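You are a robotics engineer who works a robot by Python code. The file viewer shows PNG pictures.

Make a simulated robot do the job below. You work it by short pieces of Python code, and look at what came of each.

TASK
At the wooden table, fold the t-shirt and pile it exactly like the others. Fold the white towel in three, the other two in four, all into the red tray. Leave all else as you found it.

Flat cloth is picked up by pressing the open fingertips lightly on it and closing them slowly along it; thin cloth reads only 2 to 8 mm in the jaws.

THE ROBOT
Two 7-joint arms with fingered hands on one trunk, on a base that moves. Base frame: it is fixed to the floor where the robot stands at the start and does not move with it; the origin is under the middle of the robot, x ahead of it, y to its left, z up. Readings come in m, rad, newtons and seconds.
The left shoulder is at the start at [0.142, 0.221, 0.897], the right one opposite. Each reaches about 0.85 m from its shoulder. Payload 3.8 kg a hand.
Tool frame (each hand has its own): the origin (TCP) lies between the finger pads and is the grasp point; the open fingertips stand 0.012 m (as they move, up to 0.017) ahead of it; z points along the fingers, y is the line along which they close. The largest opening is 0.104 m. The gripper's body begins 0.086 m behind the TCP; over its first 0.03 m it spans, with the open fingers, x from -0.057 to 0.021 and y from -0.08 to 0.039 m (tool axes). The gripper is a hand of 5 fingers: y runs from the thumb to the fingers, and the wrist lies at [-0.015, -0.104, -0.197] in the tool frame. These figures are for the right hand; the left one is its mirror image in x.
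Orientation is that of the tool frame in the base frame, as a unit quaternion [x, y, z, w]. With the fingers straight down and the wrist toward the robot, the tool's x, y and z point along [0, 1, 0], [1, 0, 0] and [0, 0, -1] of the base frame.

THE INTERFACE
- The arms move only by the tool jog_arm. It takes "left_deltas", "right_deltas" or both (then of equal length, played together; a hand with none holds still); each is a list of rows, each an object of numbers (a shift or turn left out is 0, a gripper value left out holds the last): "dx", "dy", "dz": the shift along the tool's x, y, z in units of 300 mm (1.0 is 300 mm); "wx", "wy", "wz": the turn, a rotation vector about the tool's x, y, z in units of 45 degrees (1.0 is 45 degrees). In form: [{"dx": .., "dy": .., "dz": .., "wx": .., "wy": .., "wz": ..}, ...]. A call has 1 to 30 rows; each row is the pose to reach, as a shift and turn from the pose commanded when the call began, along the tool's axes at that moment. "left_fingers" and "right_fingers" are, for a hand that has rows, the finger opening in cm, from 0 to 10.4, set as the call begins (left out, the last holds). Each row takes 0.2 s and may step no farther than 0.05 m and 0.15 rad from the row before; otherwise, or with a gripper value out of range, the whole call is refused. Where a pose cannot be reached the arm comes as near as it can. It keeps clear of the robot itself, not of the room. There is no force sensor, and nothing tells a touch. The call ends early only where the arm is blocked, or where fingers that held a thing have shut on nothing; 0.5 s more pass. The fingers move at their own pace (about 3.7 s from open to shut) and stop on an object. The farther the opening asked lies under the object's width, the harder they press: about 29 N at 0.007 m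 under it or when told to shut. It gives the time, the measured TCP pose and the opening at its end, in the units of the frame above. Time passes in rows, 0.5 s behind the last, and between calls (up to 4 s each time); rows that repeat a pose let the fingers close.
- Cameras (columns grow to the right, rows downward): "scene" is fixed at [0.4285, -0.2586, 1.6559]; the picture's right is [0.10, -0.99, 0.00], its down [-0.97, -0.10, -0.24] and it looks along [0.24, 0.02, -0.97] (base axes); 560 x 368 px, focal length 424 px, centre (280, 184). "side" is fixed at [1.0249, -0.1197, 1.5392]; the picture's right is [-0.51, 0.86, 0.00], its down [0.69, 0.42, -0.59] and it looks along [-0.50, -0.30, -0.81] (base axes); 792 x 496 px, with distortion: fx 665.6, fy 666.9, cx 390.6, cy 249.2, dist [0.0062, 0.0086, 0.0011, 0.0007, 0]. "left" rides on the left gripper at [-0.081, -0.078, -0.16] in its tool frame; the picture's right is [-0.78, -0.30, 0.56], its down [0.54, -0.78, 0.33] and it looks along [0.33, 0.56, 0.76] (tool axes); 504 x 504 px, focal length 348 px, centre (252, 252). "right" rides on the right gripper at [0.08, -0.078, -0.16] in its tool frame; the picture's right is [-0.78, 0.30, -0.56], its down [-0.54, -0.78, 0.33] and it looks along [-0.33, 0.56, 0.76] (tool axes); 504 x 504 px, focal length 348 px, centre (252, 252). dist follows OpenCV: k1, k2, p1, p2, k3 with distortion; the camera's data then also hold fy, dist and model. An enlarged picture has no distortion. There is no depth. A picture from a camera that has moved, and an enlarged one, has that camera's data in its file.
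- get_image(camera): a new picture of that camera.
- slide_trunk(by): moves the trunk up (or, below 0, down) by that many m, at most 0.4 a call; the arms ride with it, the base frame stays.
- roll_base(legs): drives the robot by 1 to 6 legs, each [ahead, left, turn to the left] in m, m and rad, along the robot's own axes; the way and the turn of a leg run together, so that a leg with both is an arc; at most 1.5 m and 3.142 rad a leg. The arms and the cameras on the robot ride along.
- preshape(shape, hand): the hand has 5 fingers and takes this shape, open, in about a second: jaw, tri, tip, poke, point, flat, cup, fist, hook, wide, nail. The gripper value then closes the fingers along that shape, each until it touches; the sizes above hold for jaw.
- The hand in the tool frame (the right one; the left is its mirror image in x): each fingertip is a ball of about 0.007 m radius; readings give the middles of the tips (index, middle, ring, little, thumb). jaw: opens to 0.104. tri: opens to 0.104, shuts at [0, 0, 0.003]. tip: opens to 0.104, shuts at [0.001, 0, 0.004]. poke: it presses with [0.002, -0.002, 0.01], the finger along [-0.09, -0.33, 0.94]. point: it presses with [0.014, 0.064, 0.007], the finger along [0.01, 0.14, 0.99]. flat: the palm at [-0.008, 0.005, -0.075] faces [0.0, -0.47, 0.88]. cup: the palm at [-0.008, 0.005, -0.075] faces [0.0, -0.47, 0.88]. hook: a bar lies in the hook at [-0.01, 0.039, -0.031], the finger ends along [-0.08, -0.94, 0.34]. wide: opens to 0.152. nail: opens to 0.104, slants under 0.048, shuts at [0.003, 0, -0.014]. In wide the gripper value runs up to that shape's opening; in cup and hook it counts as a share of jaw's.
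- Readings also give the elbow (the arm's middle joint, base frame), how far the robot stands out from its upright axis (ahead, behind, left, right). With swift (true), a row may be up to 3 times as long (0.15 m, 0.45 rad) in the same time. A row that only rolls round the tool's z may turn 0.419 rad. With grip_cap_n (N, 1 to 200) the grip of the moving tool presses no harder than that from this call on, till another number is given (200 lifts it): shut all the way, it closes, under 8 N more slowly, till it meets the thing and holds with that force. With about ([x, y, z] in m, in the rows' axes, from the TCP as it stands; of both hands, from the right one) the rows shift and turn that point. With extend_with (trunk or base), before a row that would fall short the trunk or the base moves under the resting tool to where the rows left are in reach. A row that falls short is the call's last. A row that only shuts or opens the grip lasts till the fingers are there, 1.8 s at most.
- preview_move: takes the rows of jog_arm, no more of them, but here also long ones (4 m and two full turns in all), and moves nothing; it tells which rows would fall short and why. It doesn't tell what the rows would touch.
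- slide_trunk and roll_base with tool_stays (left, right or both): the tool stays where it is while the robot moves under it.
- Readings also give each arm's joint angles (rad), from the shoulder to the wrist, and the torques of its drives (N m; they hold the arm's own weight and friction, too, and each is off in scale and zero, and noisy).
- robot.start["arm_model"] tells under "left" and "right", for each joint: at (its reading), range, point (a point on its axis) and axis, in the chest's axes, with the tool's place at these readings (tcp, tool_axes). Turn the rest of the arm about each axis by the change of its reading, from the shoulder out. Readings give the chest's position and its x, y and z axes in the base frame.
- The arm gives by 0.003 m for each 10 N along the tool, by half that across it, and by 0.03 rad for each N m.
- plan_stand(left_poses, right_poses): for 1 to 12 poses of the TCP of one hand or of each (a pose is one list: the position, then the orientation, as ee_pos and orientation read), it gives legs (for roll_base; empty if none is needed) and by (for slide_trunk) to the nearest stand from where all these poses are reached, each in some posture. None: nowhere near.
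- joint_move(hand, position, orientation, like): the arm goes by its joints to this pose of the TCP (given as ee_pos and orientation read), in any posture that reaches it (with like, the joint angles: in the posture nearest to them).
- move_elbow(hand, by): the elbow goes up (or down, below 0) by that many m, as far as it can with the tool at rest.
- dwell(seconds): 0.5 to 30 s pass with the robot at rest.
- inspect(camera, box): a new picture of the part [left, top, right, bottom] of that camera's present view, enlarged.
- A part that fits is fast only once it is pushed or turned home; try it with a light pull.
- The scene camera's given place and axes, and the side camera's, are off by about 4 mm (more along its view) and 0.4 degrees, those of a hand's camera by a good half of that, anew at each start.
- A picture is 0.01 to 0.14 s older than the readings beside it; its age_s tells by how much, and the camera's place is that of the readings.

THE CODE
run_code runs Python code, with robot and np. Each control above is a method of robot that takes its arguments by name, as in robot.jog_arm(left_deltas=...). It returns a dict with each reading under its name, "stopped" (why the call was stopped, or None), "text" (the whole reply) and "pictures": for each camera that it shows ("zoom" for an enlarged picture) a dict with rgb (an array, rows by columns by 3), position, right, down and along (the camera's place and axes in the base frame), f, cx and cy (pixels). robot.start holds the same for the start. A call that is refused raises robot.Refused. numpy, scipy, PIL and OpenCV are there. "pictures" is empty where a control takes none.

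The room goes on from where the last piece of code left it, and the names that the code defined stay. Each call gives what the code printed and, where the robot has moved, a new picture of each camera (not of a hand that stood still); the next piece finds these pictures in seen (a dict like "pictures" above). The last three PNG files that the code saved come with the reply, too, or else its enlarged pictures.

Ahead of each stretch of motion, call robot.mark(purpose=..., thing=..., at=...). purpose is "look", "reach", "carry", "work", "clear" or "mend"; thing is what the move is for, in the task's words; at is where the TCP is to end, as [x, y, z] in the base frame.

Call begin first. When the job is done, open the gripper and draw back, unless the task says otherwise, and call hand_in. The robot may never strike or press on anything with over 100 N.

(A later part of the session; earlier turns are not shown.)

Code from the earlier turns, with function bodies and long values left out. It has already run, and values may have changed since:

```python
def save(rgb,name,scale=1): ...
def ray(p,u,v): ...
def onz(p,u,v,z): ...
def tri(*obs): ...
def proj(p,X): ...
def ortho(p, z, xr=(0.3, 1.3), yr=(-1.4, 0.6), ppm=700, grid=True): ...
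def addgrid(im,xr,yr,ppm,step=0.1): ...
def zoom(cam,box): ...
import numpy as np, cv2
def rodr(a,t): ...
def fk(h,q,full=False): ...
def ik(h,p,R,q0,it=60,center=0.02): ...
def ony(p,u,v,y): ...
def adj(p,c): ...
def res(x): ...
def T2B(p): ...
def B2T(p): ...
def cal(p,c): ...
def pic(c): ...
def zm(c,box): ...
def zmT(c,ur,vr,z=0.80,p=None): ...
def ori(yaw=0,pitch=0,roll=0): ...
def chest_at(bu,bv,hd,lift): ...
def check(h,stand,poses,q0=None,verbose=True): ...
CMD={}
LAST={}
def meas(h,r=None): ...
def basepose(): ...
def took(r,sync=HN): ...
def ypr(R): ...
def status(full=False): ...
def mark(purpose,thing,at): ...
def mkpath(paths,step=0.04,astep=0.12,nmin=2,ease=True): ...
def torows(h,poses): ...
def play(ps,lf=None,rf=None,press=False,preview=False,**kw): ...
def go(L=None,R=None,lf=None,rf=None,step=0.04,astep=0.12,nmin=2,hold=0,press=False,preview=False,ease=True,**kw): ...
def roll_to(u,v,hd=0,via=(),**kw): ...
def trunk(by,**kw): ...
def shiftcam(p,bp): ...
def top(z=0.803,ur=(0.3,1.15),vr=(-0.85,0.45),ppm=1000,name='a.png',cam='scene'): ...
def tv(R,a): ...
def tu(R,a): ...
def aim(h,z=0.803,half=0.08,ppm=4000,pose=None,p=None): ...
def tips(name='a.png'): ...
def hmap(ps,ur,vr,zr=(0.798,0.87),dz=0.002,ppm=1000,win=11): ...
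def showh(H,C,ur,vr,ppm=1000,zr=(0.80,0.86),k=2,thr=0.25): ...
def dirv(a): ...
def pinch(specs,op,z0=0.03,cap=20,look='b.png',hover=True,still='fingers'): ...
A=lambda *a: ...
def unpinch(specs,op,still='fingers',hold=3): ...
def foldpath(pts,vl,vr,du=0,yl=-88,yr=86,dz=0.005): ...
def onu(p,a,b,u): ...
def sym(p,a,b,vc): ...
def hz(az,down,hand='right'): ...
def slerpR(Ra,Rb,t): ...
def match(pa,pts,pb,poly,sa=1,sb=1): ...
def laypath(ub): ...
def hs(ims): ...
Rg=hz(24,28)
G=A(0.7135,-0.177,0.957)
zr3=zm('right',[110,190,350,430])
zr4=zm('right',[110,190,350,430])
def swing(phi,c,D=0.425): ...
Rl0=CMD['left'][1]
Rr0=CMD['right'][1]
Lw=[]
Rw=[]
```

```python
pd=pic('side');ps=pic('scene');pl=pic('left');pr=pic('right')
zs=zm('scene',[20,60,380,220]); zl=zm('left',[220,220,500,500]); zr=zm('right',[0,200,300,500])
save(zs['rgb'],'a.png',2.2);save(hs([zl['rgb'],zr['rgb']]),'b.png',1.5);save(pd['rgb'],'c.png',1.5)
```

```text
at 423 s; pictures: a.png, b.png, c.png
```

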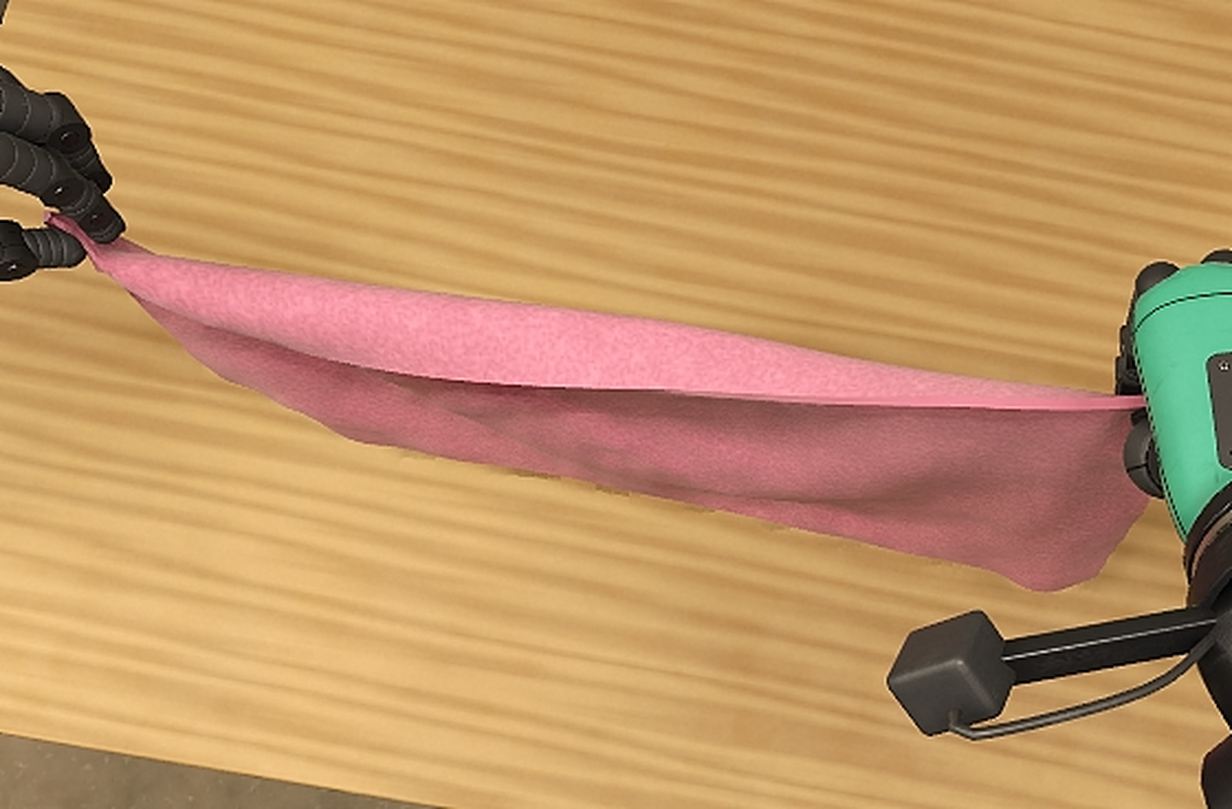

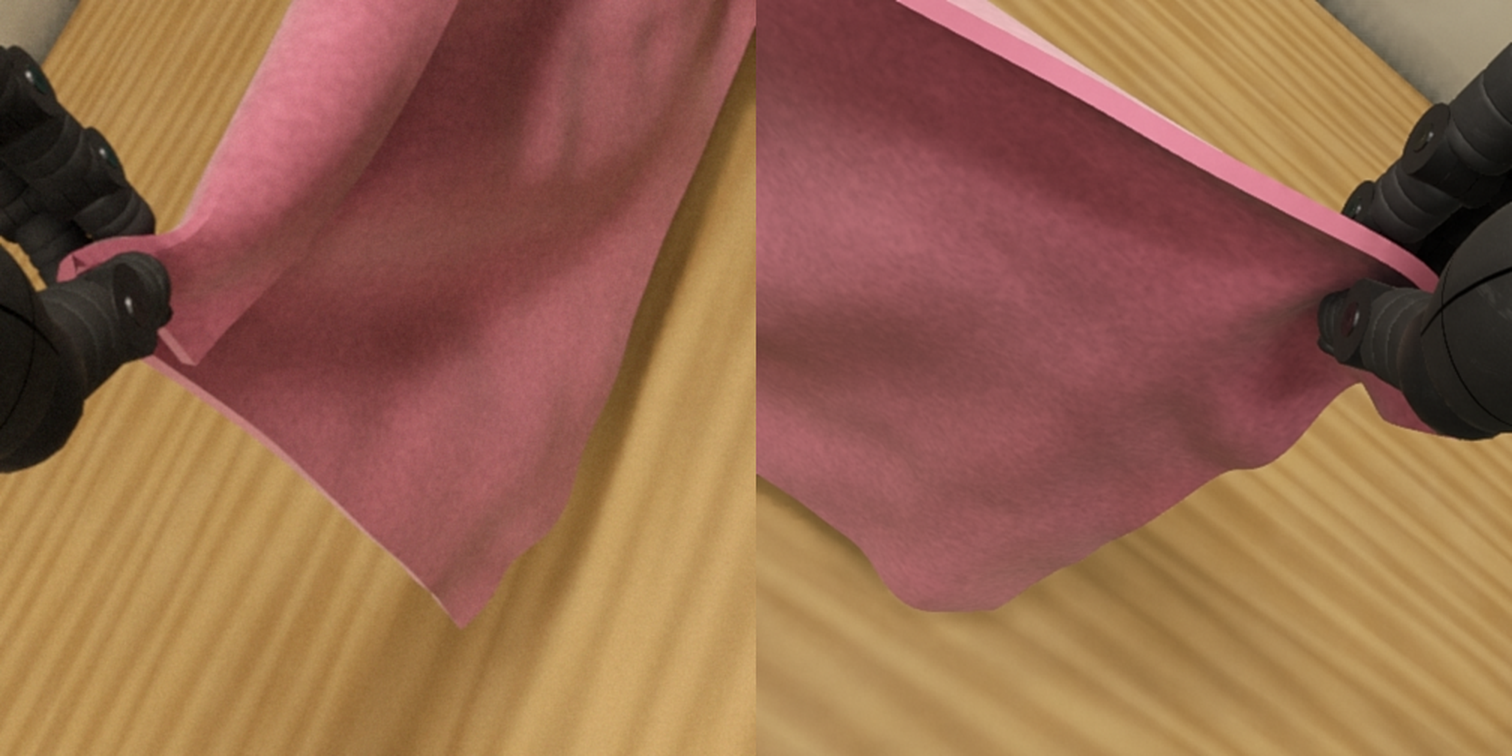

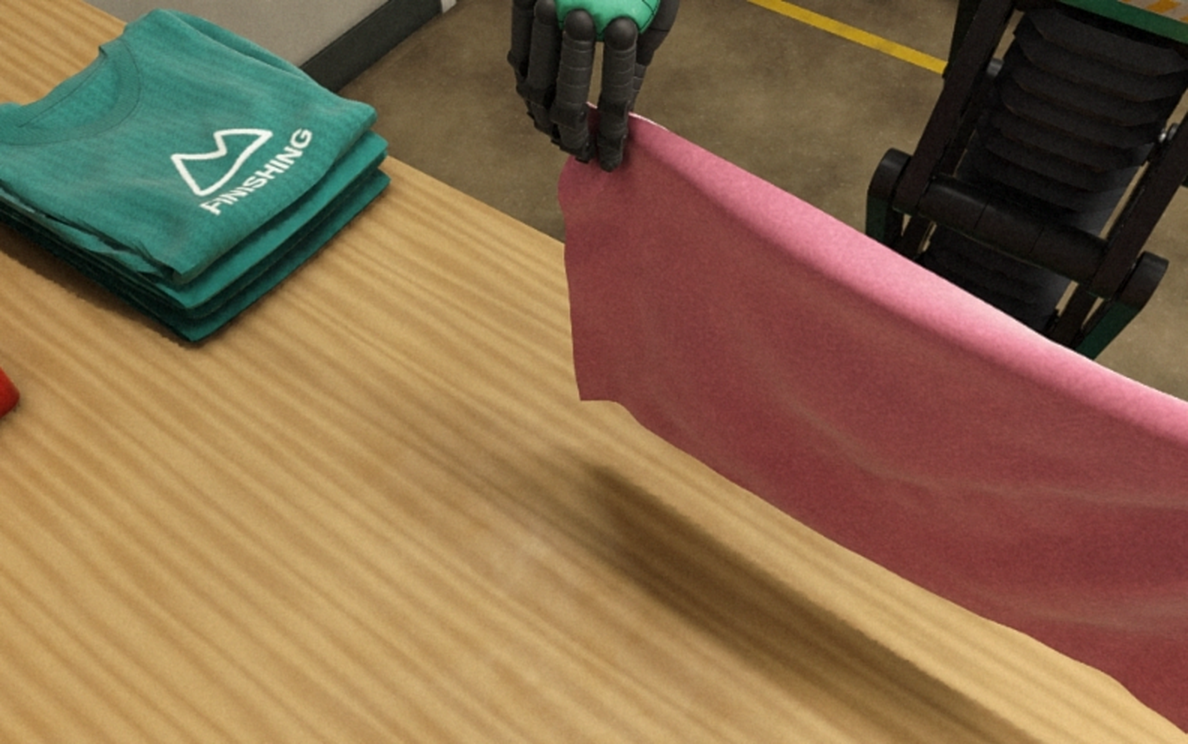

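```python
print('R corner',tri((pd,581/1.5,400/1.5),(zr,(995-756)/1.5,608/1.5)),tri((pd,581/1.5,400/1.5),(zs,1098/2.2,577/2.2)))
print('L corner',tri((zl,462/1.5,627/1.5),(zs,217/2.2,373/2.2)))
hemS=[(217,373),(290,405),(355,440),(450,458),(560,478),(700,507),(850,540),(1000,574),(1045,590),(1098,577)]
for a in match(pd,[(615,402),(660,437),(750,490),(850,548),(950,602),(1030,635),(1110,672),(1185,735)],zs,hemS,1.5,2.2): print(a)
print('tip L',tri((zl,190/1.5,363/1.5),(zs,100/2.2,270/2.2)))
print('tip R',tri((zr,(1390-756)/1.5,422/1.5),(pd,560/1.5,185/1.5)))
edgeS=[(130,292),(200,325),(300,355),(400,373),(550,387),(700,393),(850,402),(1000,405),(1140,402)]
for a in match(pl,[(320,330),(360,285),(400,215),(420,160),(440,80),(455,20)],zs,edgeS,1,2.2): print('top edge',a)
```

```text
R corner (array([ 0.6406, -0.3311,  0.8602]), [0.0037, 0.0037]) (array([ 0.6411, -0.3275,  0.8612]), [0.0007, 0.0007])
L corner (array([0.6447, 0.1395, 0.9642]), [0.0053, 0.0053])
(array([ 0.6291, -0.3013,  0.8648]), [0.0, 0.0])
(array([ 0.6354, -0.2547,  0.8611]), [0.0004, 0.0004])
(array([ 0.6403, -0.1709,  0.8653]), [0.0001, 0.0001])
(array([ 0.6446, -0.0856,  0.8699]), [0.0007, 0.0007])
(array([ 0.6468, -0.0099,  0.8753]), [0.0002, 0.0002])
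(array([0.6453, 0.0423, 0.8859]), [0.0004, 0.0004])
(array([0.6451, 0.0932, 0.8941]), [0.0003, 0.0003])
(array([0.6609, 0.1425, 0.897 ]), [0.0001, 0.0001])
tip L (array([0.6411, 0.1188, 1.117 ]), [0.0016, 0.0016])
tip R (array([ 0.6474, -0.3435,  1.1015]), [0.0062, 0.0062])
top edge (array([0.6315, 0.1005, 1.1169]), [0.0001, 0.0001])
top edge (array([0.6235, 0.0664, 1.1113]), [0.0002, 0.0002])
top edge (array([0.6188, 0.0142, 1.1093]), [0.0, 0.0])
top edge (array([ 0.6164, -0.0238,  1.1165]), [0.0, 0.0])
top edge (array([ 0.6119, -0.0702,  1.1376]), [0.0, 0.0])
top edge (array([ 0.6133, -0.1162,  1.1474]), [0.0, 0.0])
at 423 s; pictures: none, as the robot has not moved
```

```python
vl,vr=0.114,-0.314
pts=[(0.600,1.108,8),(0.622,1.082,5),(0.655,1.060,5),(0.705,1.010,8),(0.765,0.955,12)]
Rw=[(A(u,vr,z),ori(10,p)) for u,z,p in pts]
Lw=[(A(u,vl,z-0.029),ori(-45,p+3)) for u,z,p in pts]
r=go(L=Lw,R=Rw,step=0.02,preview=True)
if 'every row' in r['text']:
    mark('work','pink towel, lay the lower half',Rw[-1][0])
    r=go(L=Lw,R=Rw,step=0.02,hold=1)
    status()
    top(0.805,(0.5,0.9),(-0.45,0.25),1600)
```

```text
preview 17 rows: every row is in reach
left fingertips at the last pose, as now bent (base frame): [[0.777, 0.062, 0.925], [0.786, 0.074, 0.925], [0.793, 0.09, 0.927], [0.804, 0.101, 0.939], [0.767, 0.075, 0.924]]
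right fingertips at the last pose, as now bent (base frame): [[0.751, -0.348, 0.953], [0.751, -0.364, 0.951], [0.75, -0.381, 0.956], [0.752, -0.395, 0.968], [0.741, -0.356, 0.951]]
t 427.5 stopped None base [ 0.211 -0.103  0.057] lift [-0.428, 0.029]
  left [0.7647 0.1138 0.9259] ypr [-45.2  15.2   0.2] w 0.0023 q [ 0.85  0.88 -1.29  1.28  2.03 -0.41 -1.01] elb [0.38 0.32 1.23]
  right [ 0.7649 -0.3137  0.9559] ypr [ 9.8 11.8  0.4] w 0.0 q [ 0.49  0.78 -0.8   1.64  0.41 -0.74  0.64] elb [ 0.34 -0.52  1.17]
at 428 s; pictures: scene, right, left, side, a.png
```

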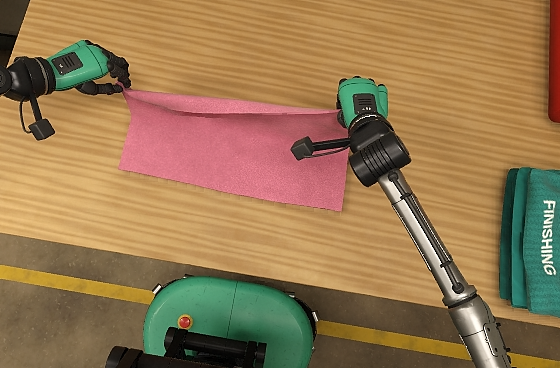

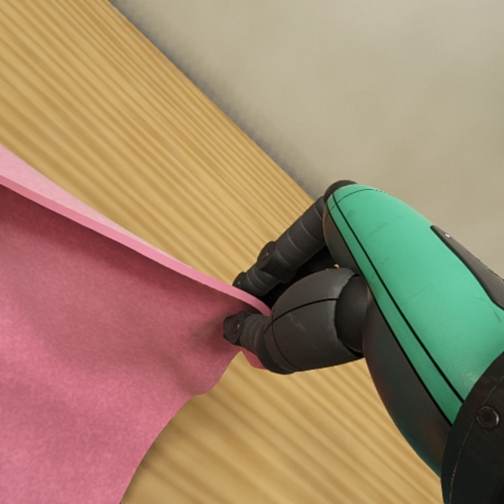

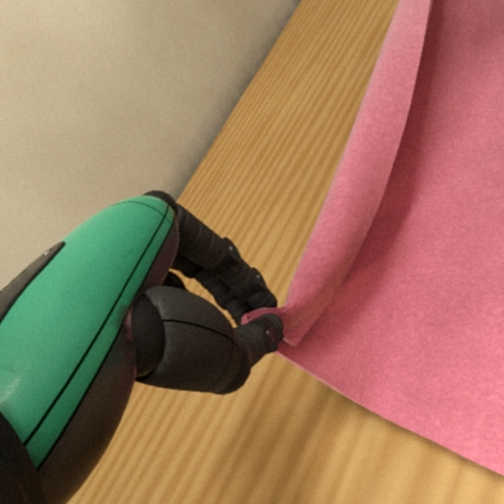

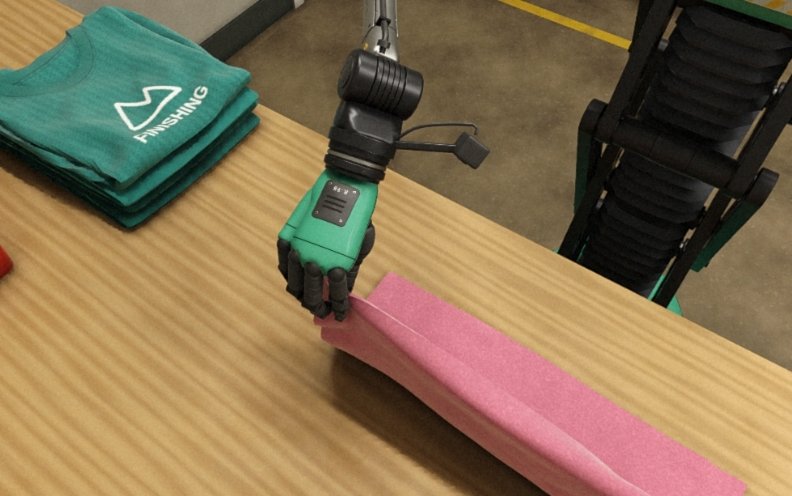

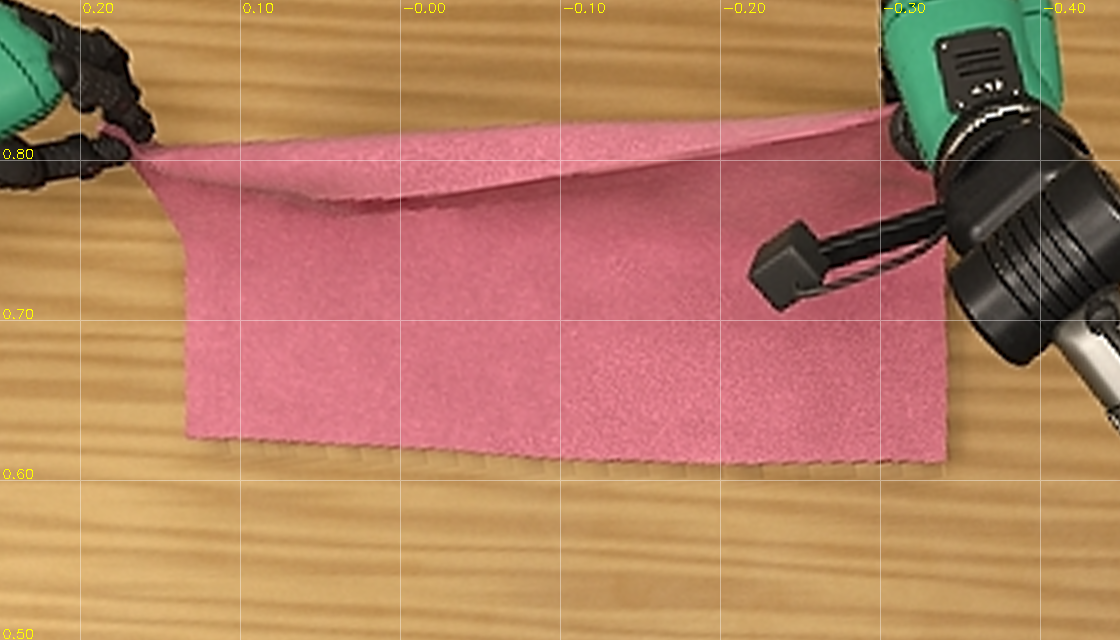

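```python
Rw=[(A(0.722,-0.315,0.925),ori(10,26)),(A(0.682,-0.316,0.888),ori(10,38)),(A(0.654,-0.3165,0.862),ori(10,45))]
Lw=[(A(0.738,0.114,0.906),ori(-45,11)),(A(0.708,0.114,0.884),ori(-45,7)),(A(0.686,0.114,0.866),tv(ori(-45,5),4))]
r=go(L=Lw,R=Rw,step=0.015,astep=0.07,preview=True)
if 'every row' in r['text']:
    mark('work','pink towel, fold in half',Rw[-1][0])
    r=go(L=Lw,R=Rw,step=0.015,astep=0.07,hold=1)
    status()
    top(0.81,(0.5,0.9),(-0.45,0.25),1600)
```

```text
preview 11 rows: every row is in reach
left fingertips at the last pose, as now bent (base frame): [[0.698, 0.067, 0.862], [0.706, 0.079, 0.862], [0.714, 0.094, 0.865], [0.727, 0.104, 0.877], [0.688, 0.08, 0.866]]
right fingertips at the last pose, as now bent (base frame): [[0.642, -0.345, 0.861], [0.643, -0.361, 0.859], [0.64, -0.378, 0.861], [0.635, -0.393, 0.872], [0.634, -0.353, 0.854]]
t 430.6 stopped None base [ 0.211 -0.103  0.057] lift [-0.428, 0.029]
  left [0.6871 0.1139 0.8671] ypr [-44.9   2.2  -2.8] w 0.0019 q [ 0.95  0.94 -1.59  1.41  1.73 -0.38 -0.58] elb [0.38 0.33 1.24]
  right [ 0.6544 -0.3169  0.8615] ypr [10.  45.4 -0.4] w 0.0 q [-0.33  0.03  0.09  1.53 -0.79  0.35  0.78] elb [ 0.15 -0.34  1.07]
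at 431 s; pictures: scene, right, left, side, a.png
```

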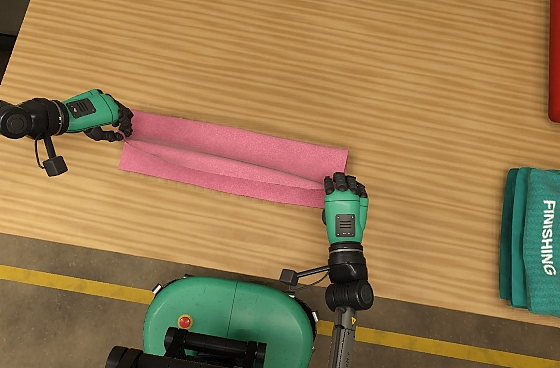

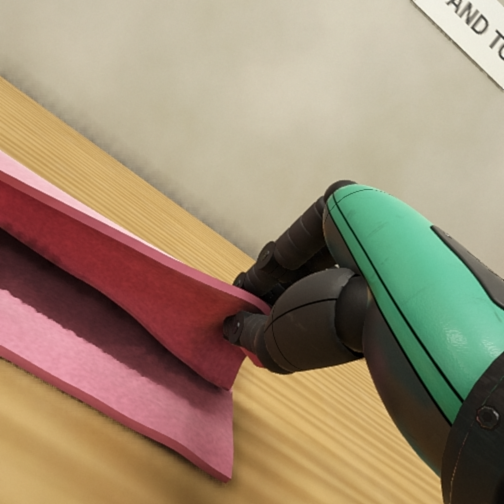

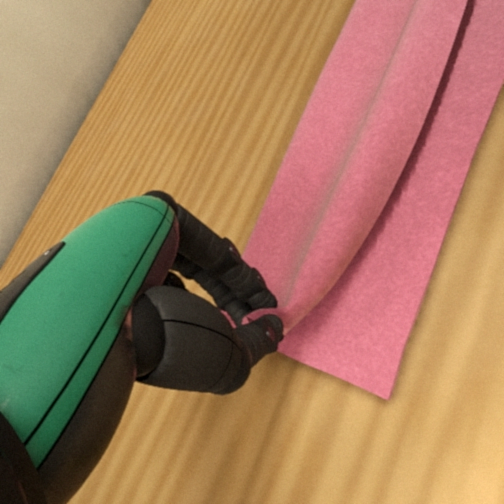

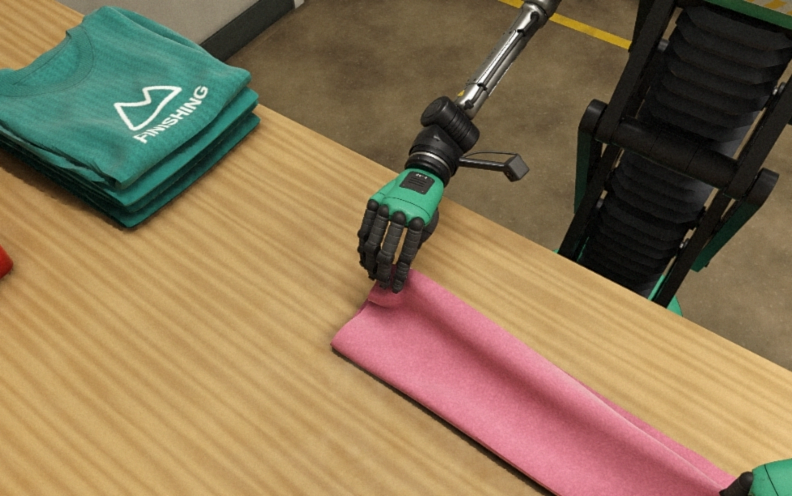

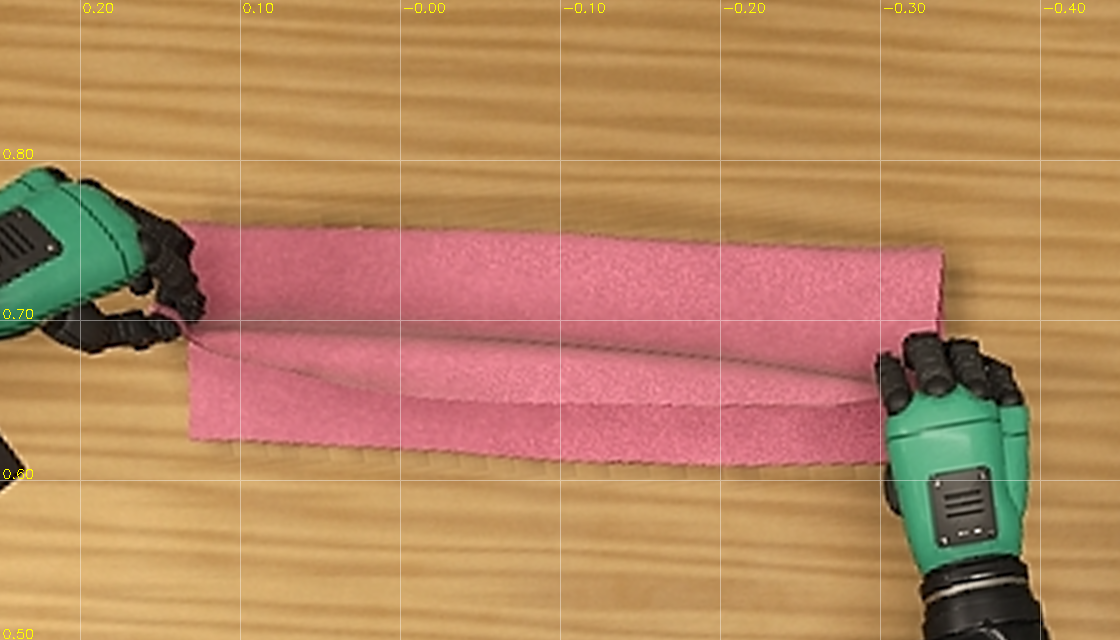

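```python
pd=pic('side');ps=pic('scene');pl=pic('left');pr=pic('right')
zd=zm('side',[310,240,470,360]); zr=zm('right',[80,230,330,490]); zs=zm('scene',[280,130,380,220]); zl=zm('left',[210,200,440,430]); zs2=zm('scene',[100,95,200,185])
save(zd['rgb'],'a.png',1.3);save(hs([zl['rgb'],zr['rgb']]),'b.png',1.5);save(hs([zs2['rgb'],zs['rgb']]),'c.png',1.5)
```

```text
at 431 s; pictures: a.png, b.png, c.png
```

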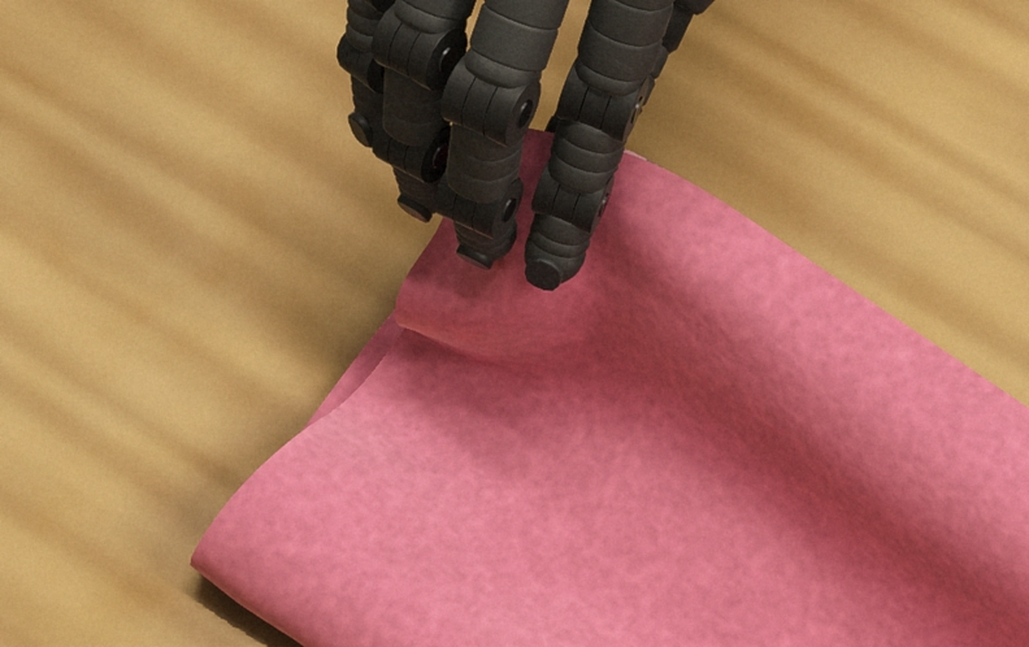

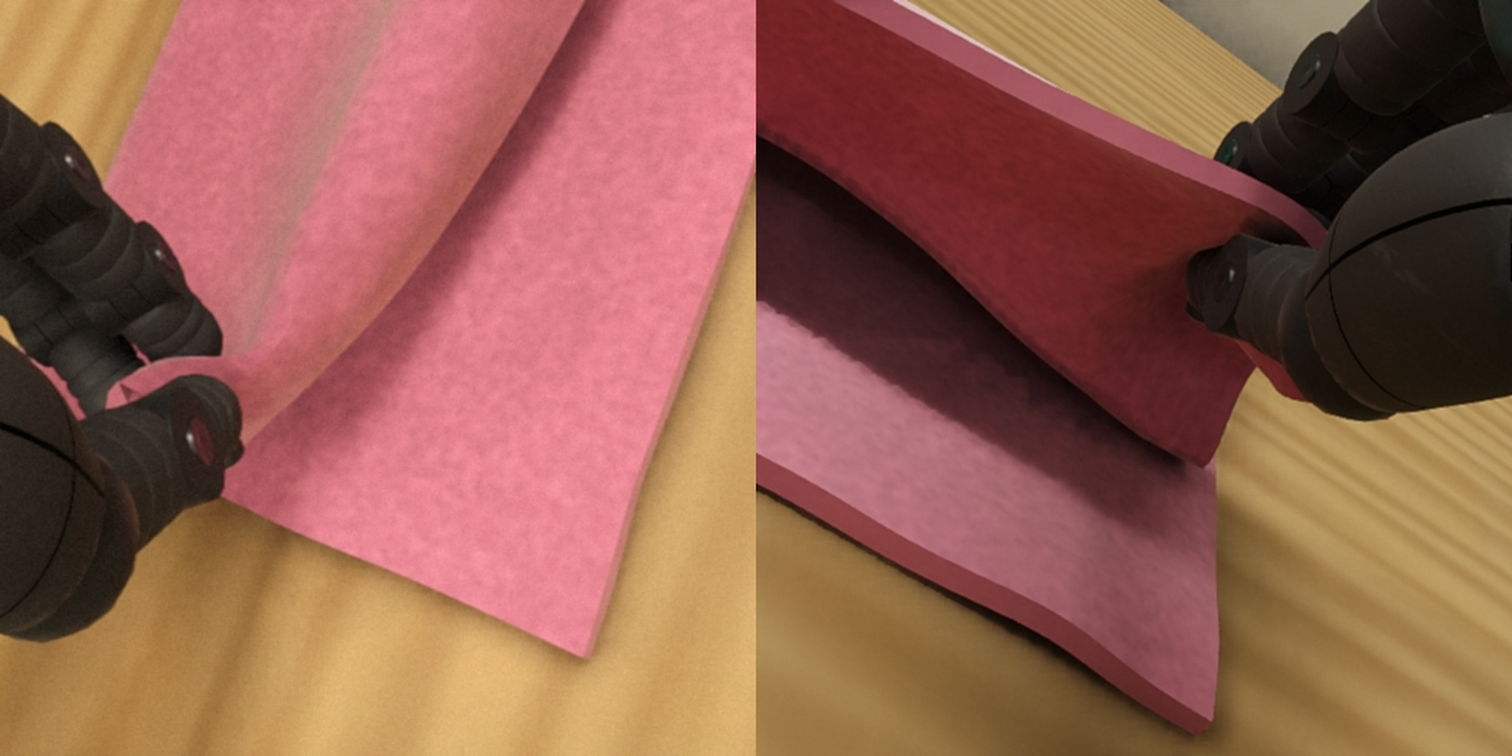

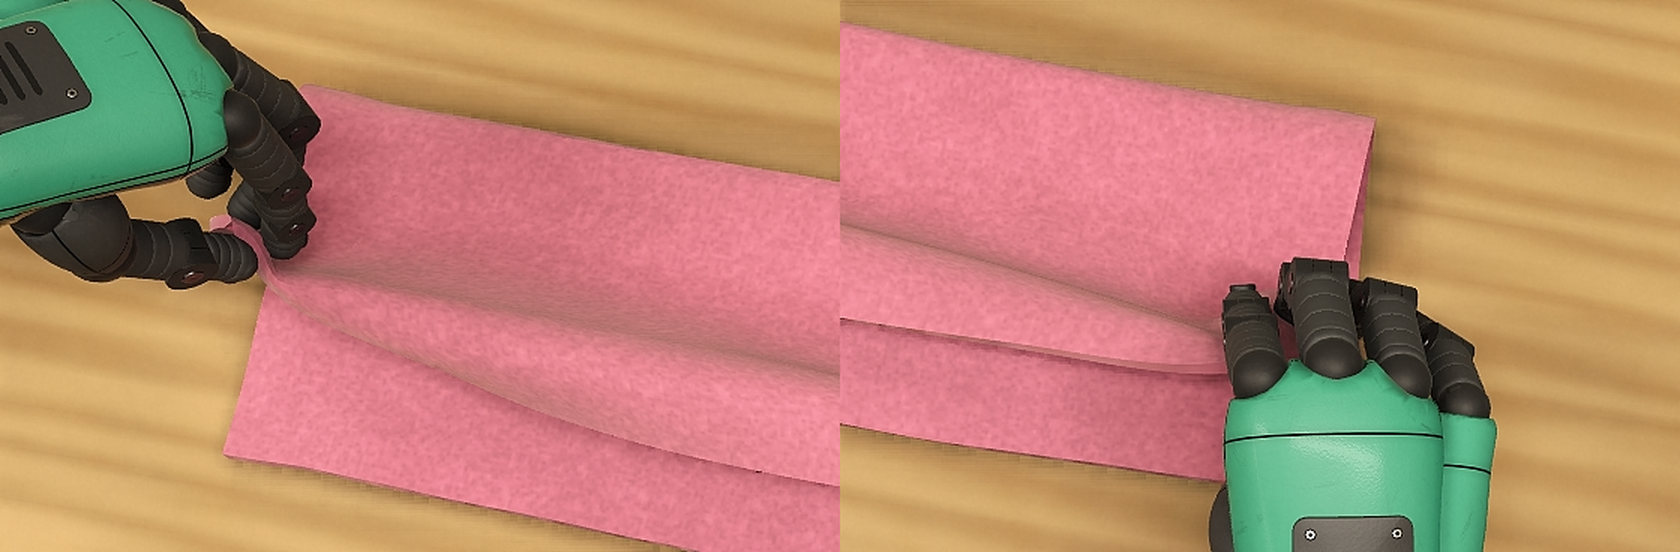

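```python
Rw=[(A(0.705,-0.315,0.905),ori(10,35)),(A(0.755,-0.315,0.938),ori(10,22)),(A(0.786,-0.315,0.942),ori(10,15))]
Lw=[(A(0.728,0.114,0.893),ori(-45,8)),(A(0.770,0.114,0.916),ori(-45,12)),(A(0.797,0.114,0.915),ori(-45,15))]
Rw2=[(A(0.765,-0.315,0.925),ori(10,20)),(A(0.735,-0.315,0.908),ori(10,27)),(A(0.695,-0.316,0.878),ori(10,38)),(A(0.660,-0.3165,0.855),ori(10,45))]
Lw2=[(A(0.778,0.114,0.902),ori(-45,13)),(A(0.753,0.114,0.889),ori(-45,11)),(A(0.722,0.114,0.872),ori(-45,7)),(A(0.694,0.114,0.860),tv(ori(-45,5),4))]
r=go(L=Lw+Lw2,R=Rw+Rw2,step=0.02,astep=0.08,preview=True)
if 'every row' in r['text']:
    mark('mend','pink towel, set the fold in the middle',Rw2[-1][0])
    r=go(L=Lw,R=Rw,step=0.02,astep=0.08)
    top(0.81,(0.5,0.9),(-0.45,0.25),1200,'b.png')
    r=go(L=Lw2,R=Rw2,step=0.015,astep=0.07,hold=1)
    status()
    top(0.81,(0.5,0.9),(-0.45,0.25),1600)
```

```text
preview 18 rows: every row is in reach
left fingertips at the last pose, as now bent (base frame): [[0.704, 0.068, 0.855], [0.712, 0.079, 0.856], [0.721, 0.094, 0.858], [0.734, 0.105, 0.87], [0.694, 0.08, 0.858]]
right fingertips at the last pose, as now bent (base frame): [[0.646, -0.345, 0.854], [0.648, -0.361, 0.852], [0.646, -0.378, 0.854], [0.641, -0.393, 0.865], [0.64, -0.353, 0.847]]
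t 436.7 stopped None base [ 0.211 -0.103  0.057] lift [-0.428, 0.029]
  left [0.6941 0.1145 0.8603] ypr [-44.8   2.1  -2.8] w 0.0015 q [ 0.96  0.91 -1.61  1.36  1.79 -0.38 -0.64] elb [0.39 0.33 1.24]
  right [ 0.66   -0.3162  0.8551] ypr [10.2 44.7 -0.4] w 0.0 q [-0.3  -0.02  0.14  1.5  -0.95  0.39  0.88] elb [ 0.16 -0.32  1.07]
at 437 s; pictures: scene, right, left, side, b.png, a.png
```

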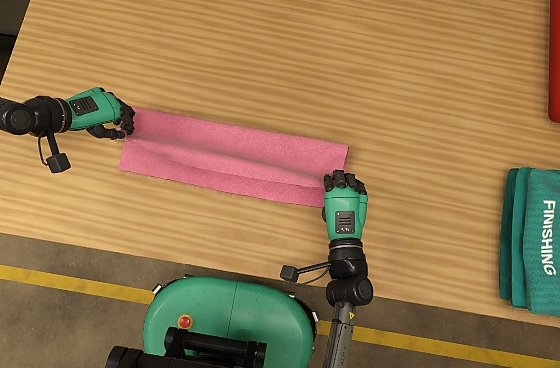

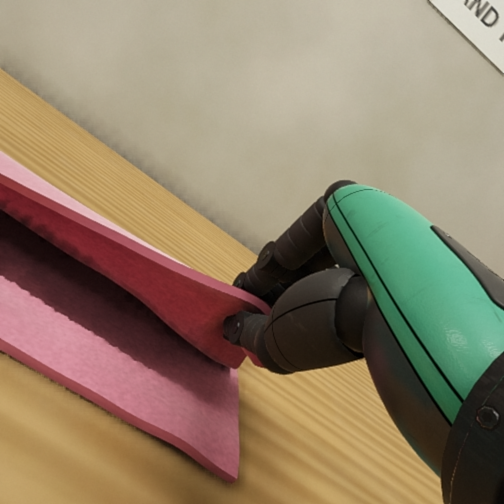

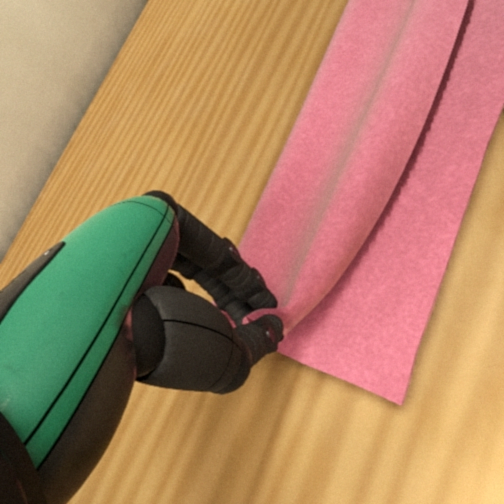

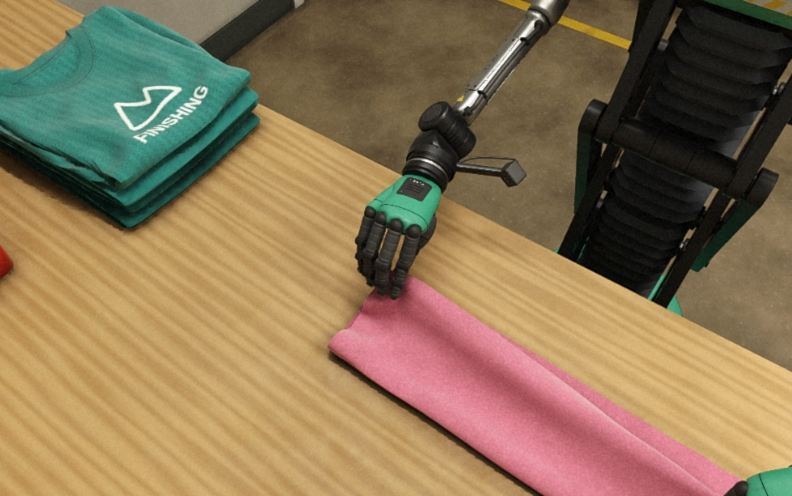

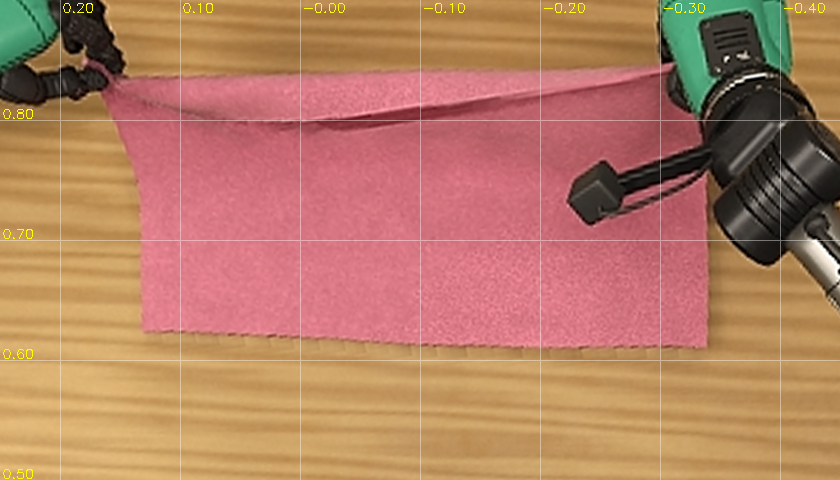

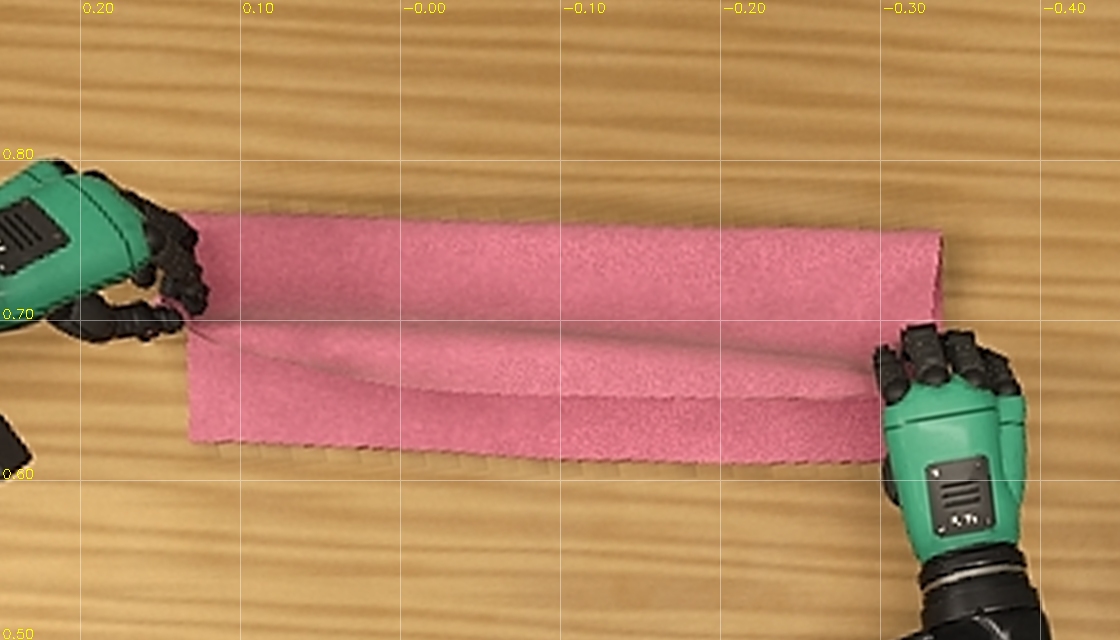

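```python
Rl=tv(ori(-45,0),8);Rr=ori(10,47)
mark('work','pink towel, fold in half',A(0.636,-0.318,0.85))
r=go(L=[(A(0.683,0.1145,0.860),Rl)],R=[(A(0.637,-0.318,0.850),Rr)],step=0.01,nmin=3)
top(0.81,(0.5,0.9),(-0.45,0.25),1200,'b.png')
mark('clear','pink towel',A(0.60,-0.33,0.855))
r=go(L=[(A(0.664,0.128,0.866),Rl)],R=[(A(0.603,-0.328,0.853),Rr)],lf=4.0,rf=3.0,nmin=7,ease=False,hold=1)
status()
top(0.81,(0.5,0.9),(-0.45,0.25),1600)
```

```text
t 440.0 stopped None base [ 0.211 -0.103  0.057] lift [-0.428, 0.029]
  left [0.6627 0.1282 0.866 ] ypr [-45.4  -5.7  -5.9] w 0.0399 q [ 1.03  0.96 -1.68  1.43  1.7  -0.51 -0.48] elb [0.39 0.34 1.26]
  right [ 0.603  -0.328   0.8525] ypr [10.1 47.5  0.2] w 0.0315 q [-0.46  0.02  0.13  1.56 -0.67  0.48  0.66] elb [ 0.12 -0.34  1.08]
at 440 s; pictures: scene, right, left, side, b.png, a.png
```

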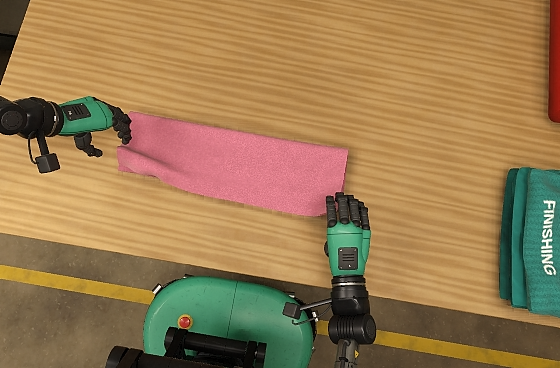

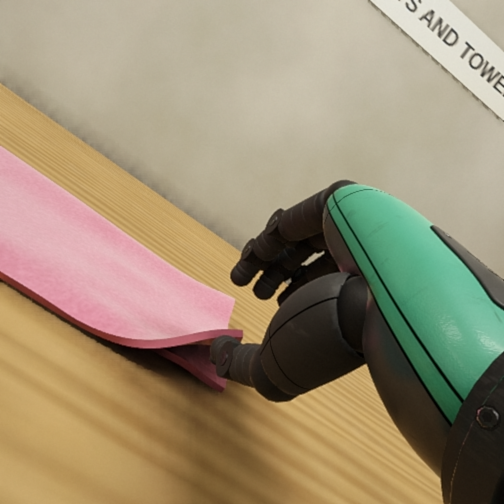

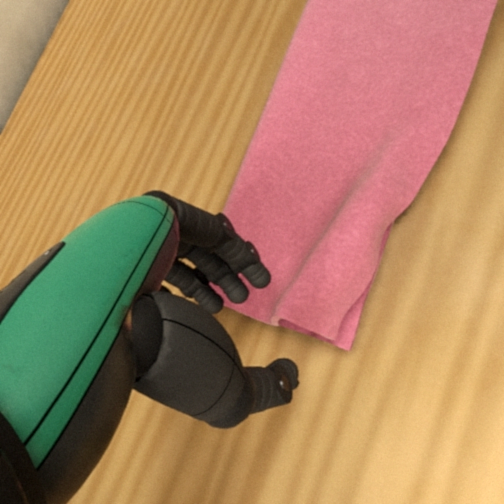

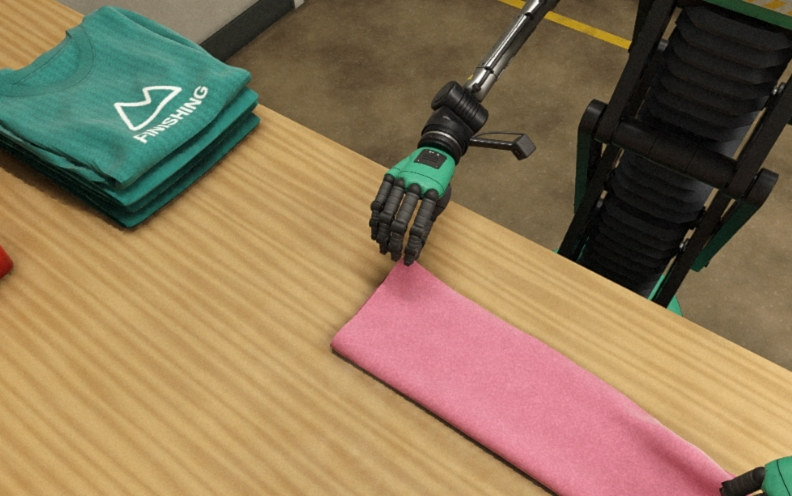

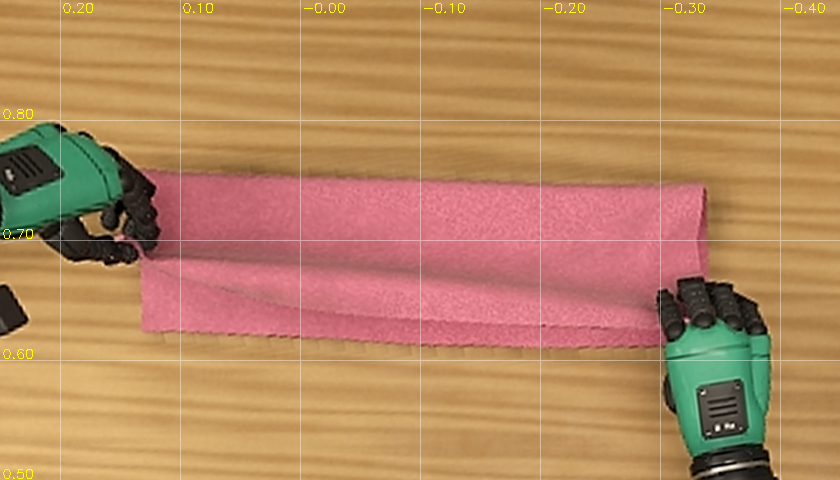

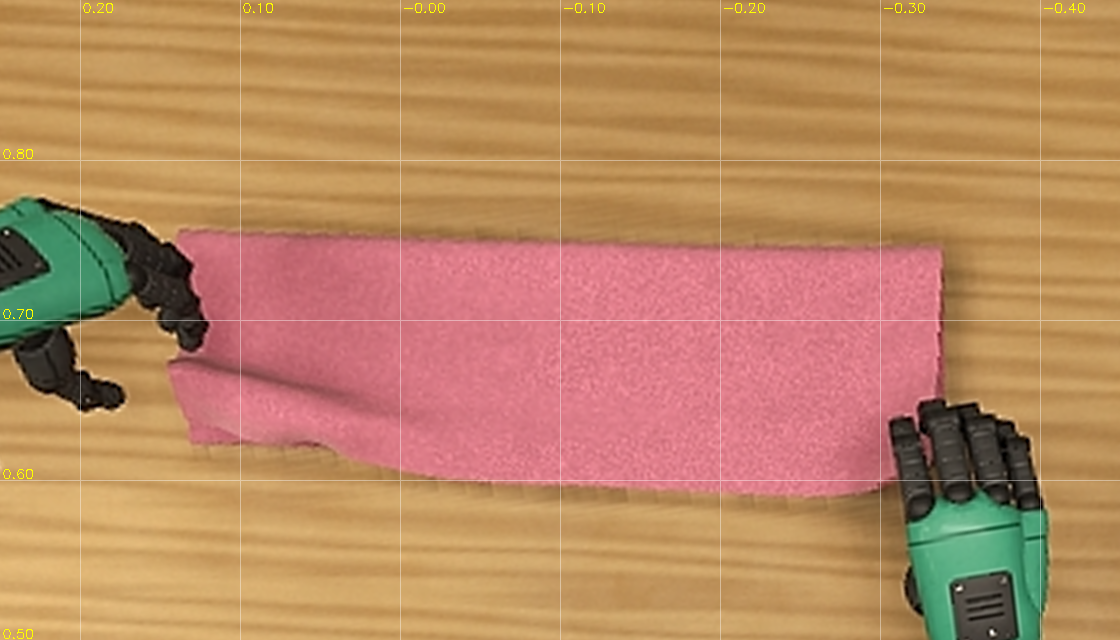

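```python
zl=zm('left',[210,170,440,400]); zs2=zm('scene',[100,100,200,200]); zr=zm('right',[60,220,300,460]); zd=zm('side',[600,380,792,496])
save(hs([zl['rgb'],zr['rgb']]),'b.png',1.5);save(zs2['rgb'],'c.png',1.8); save(zd['rgb'],'a.png',1.2)
```

```text
at 440 s; pictures: b.png, c.png, a.png
```

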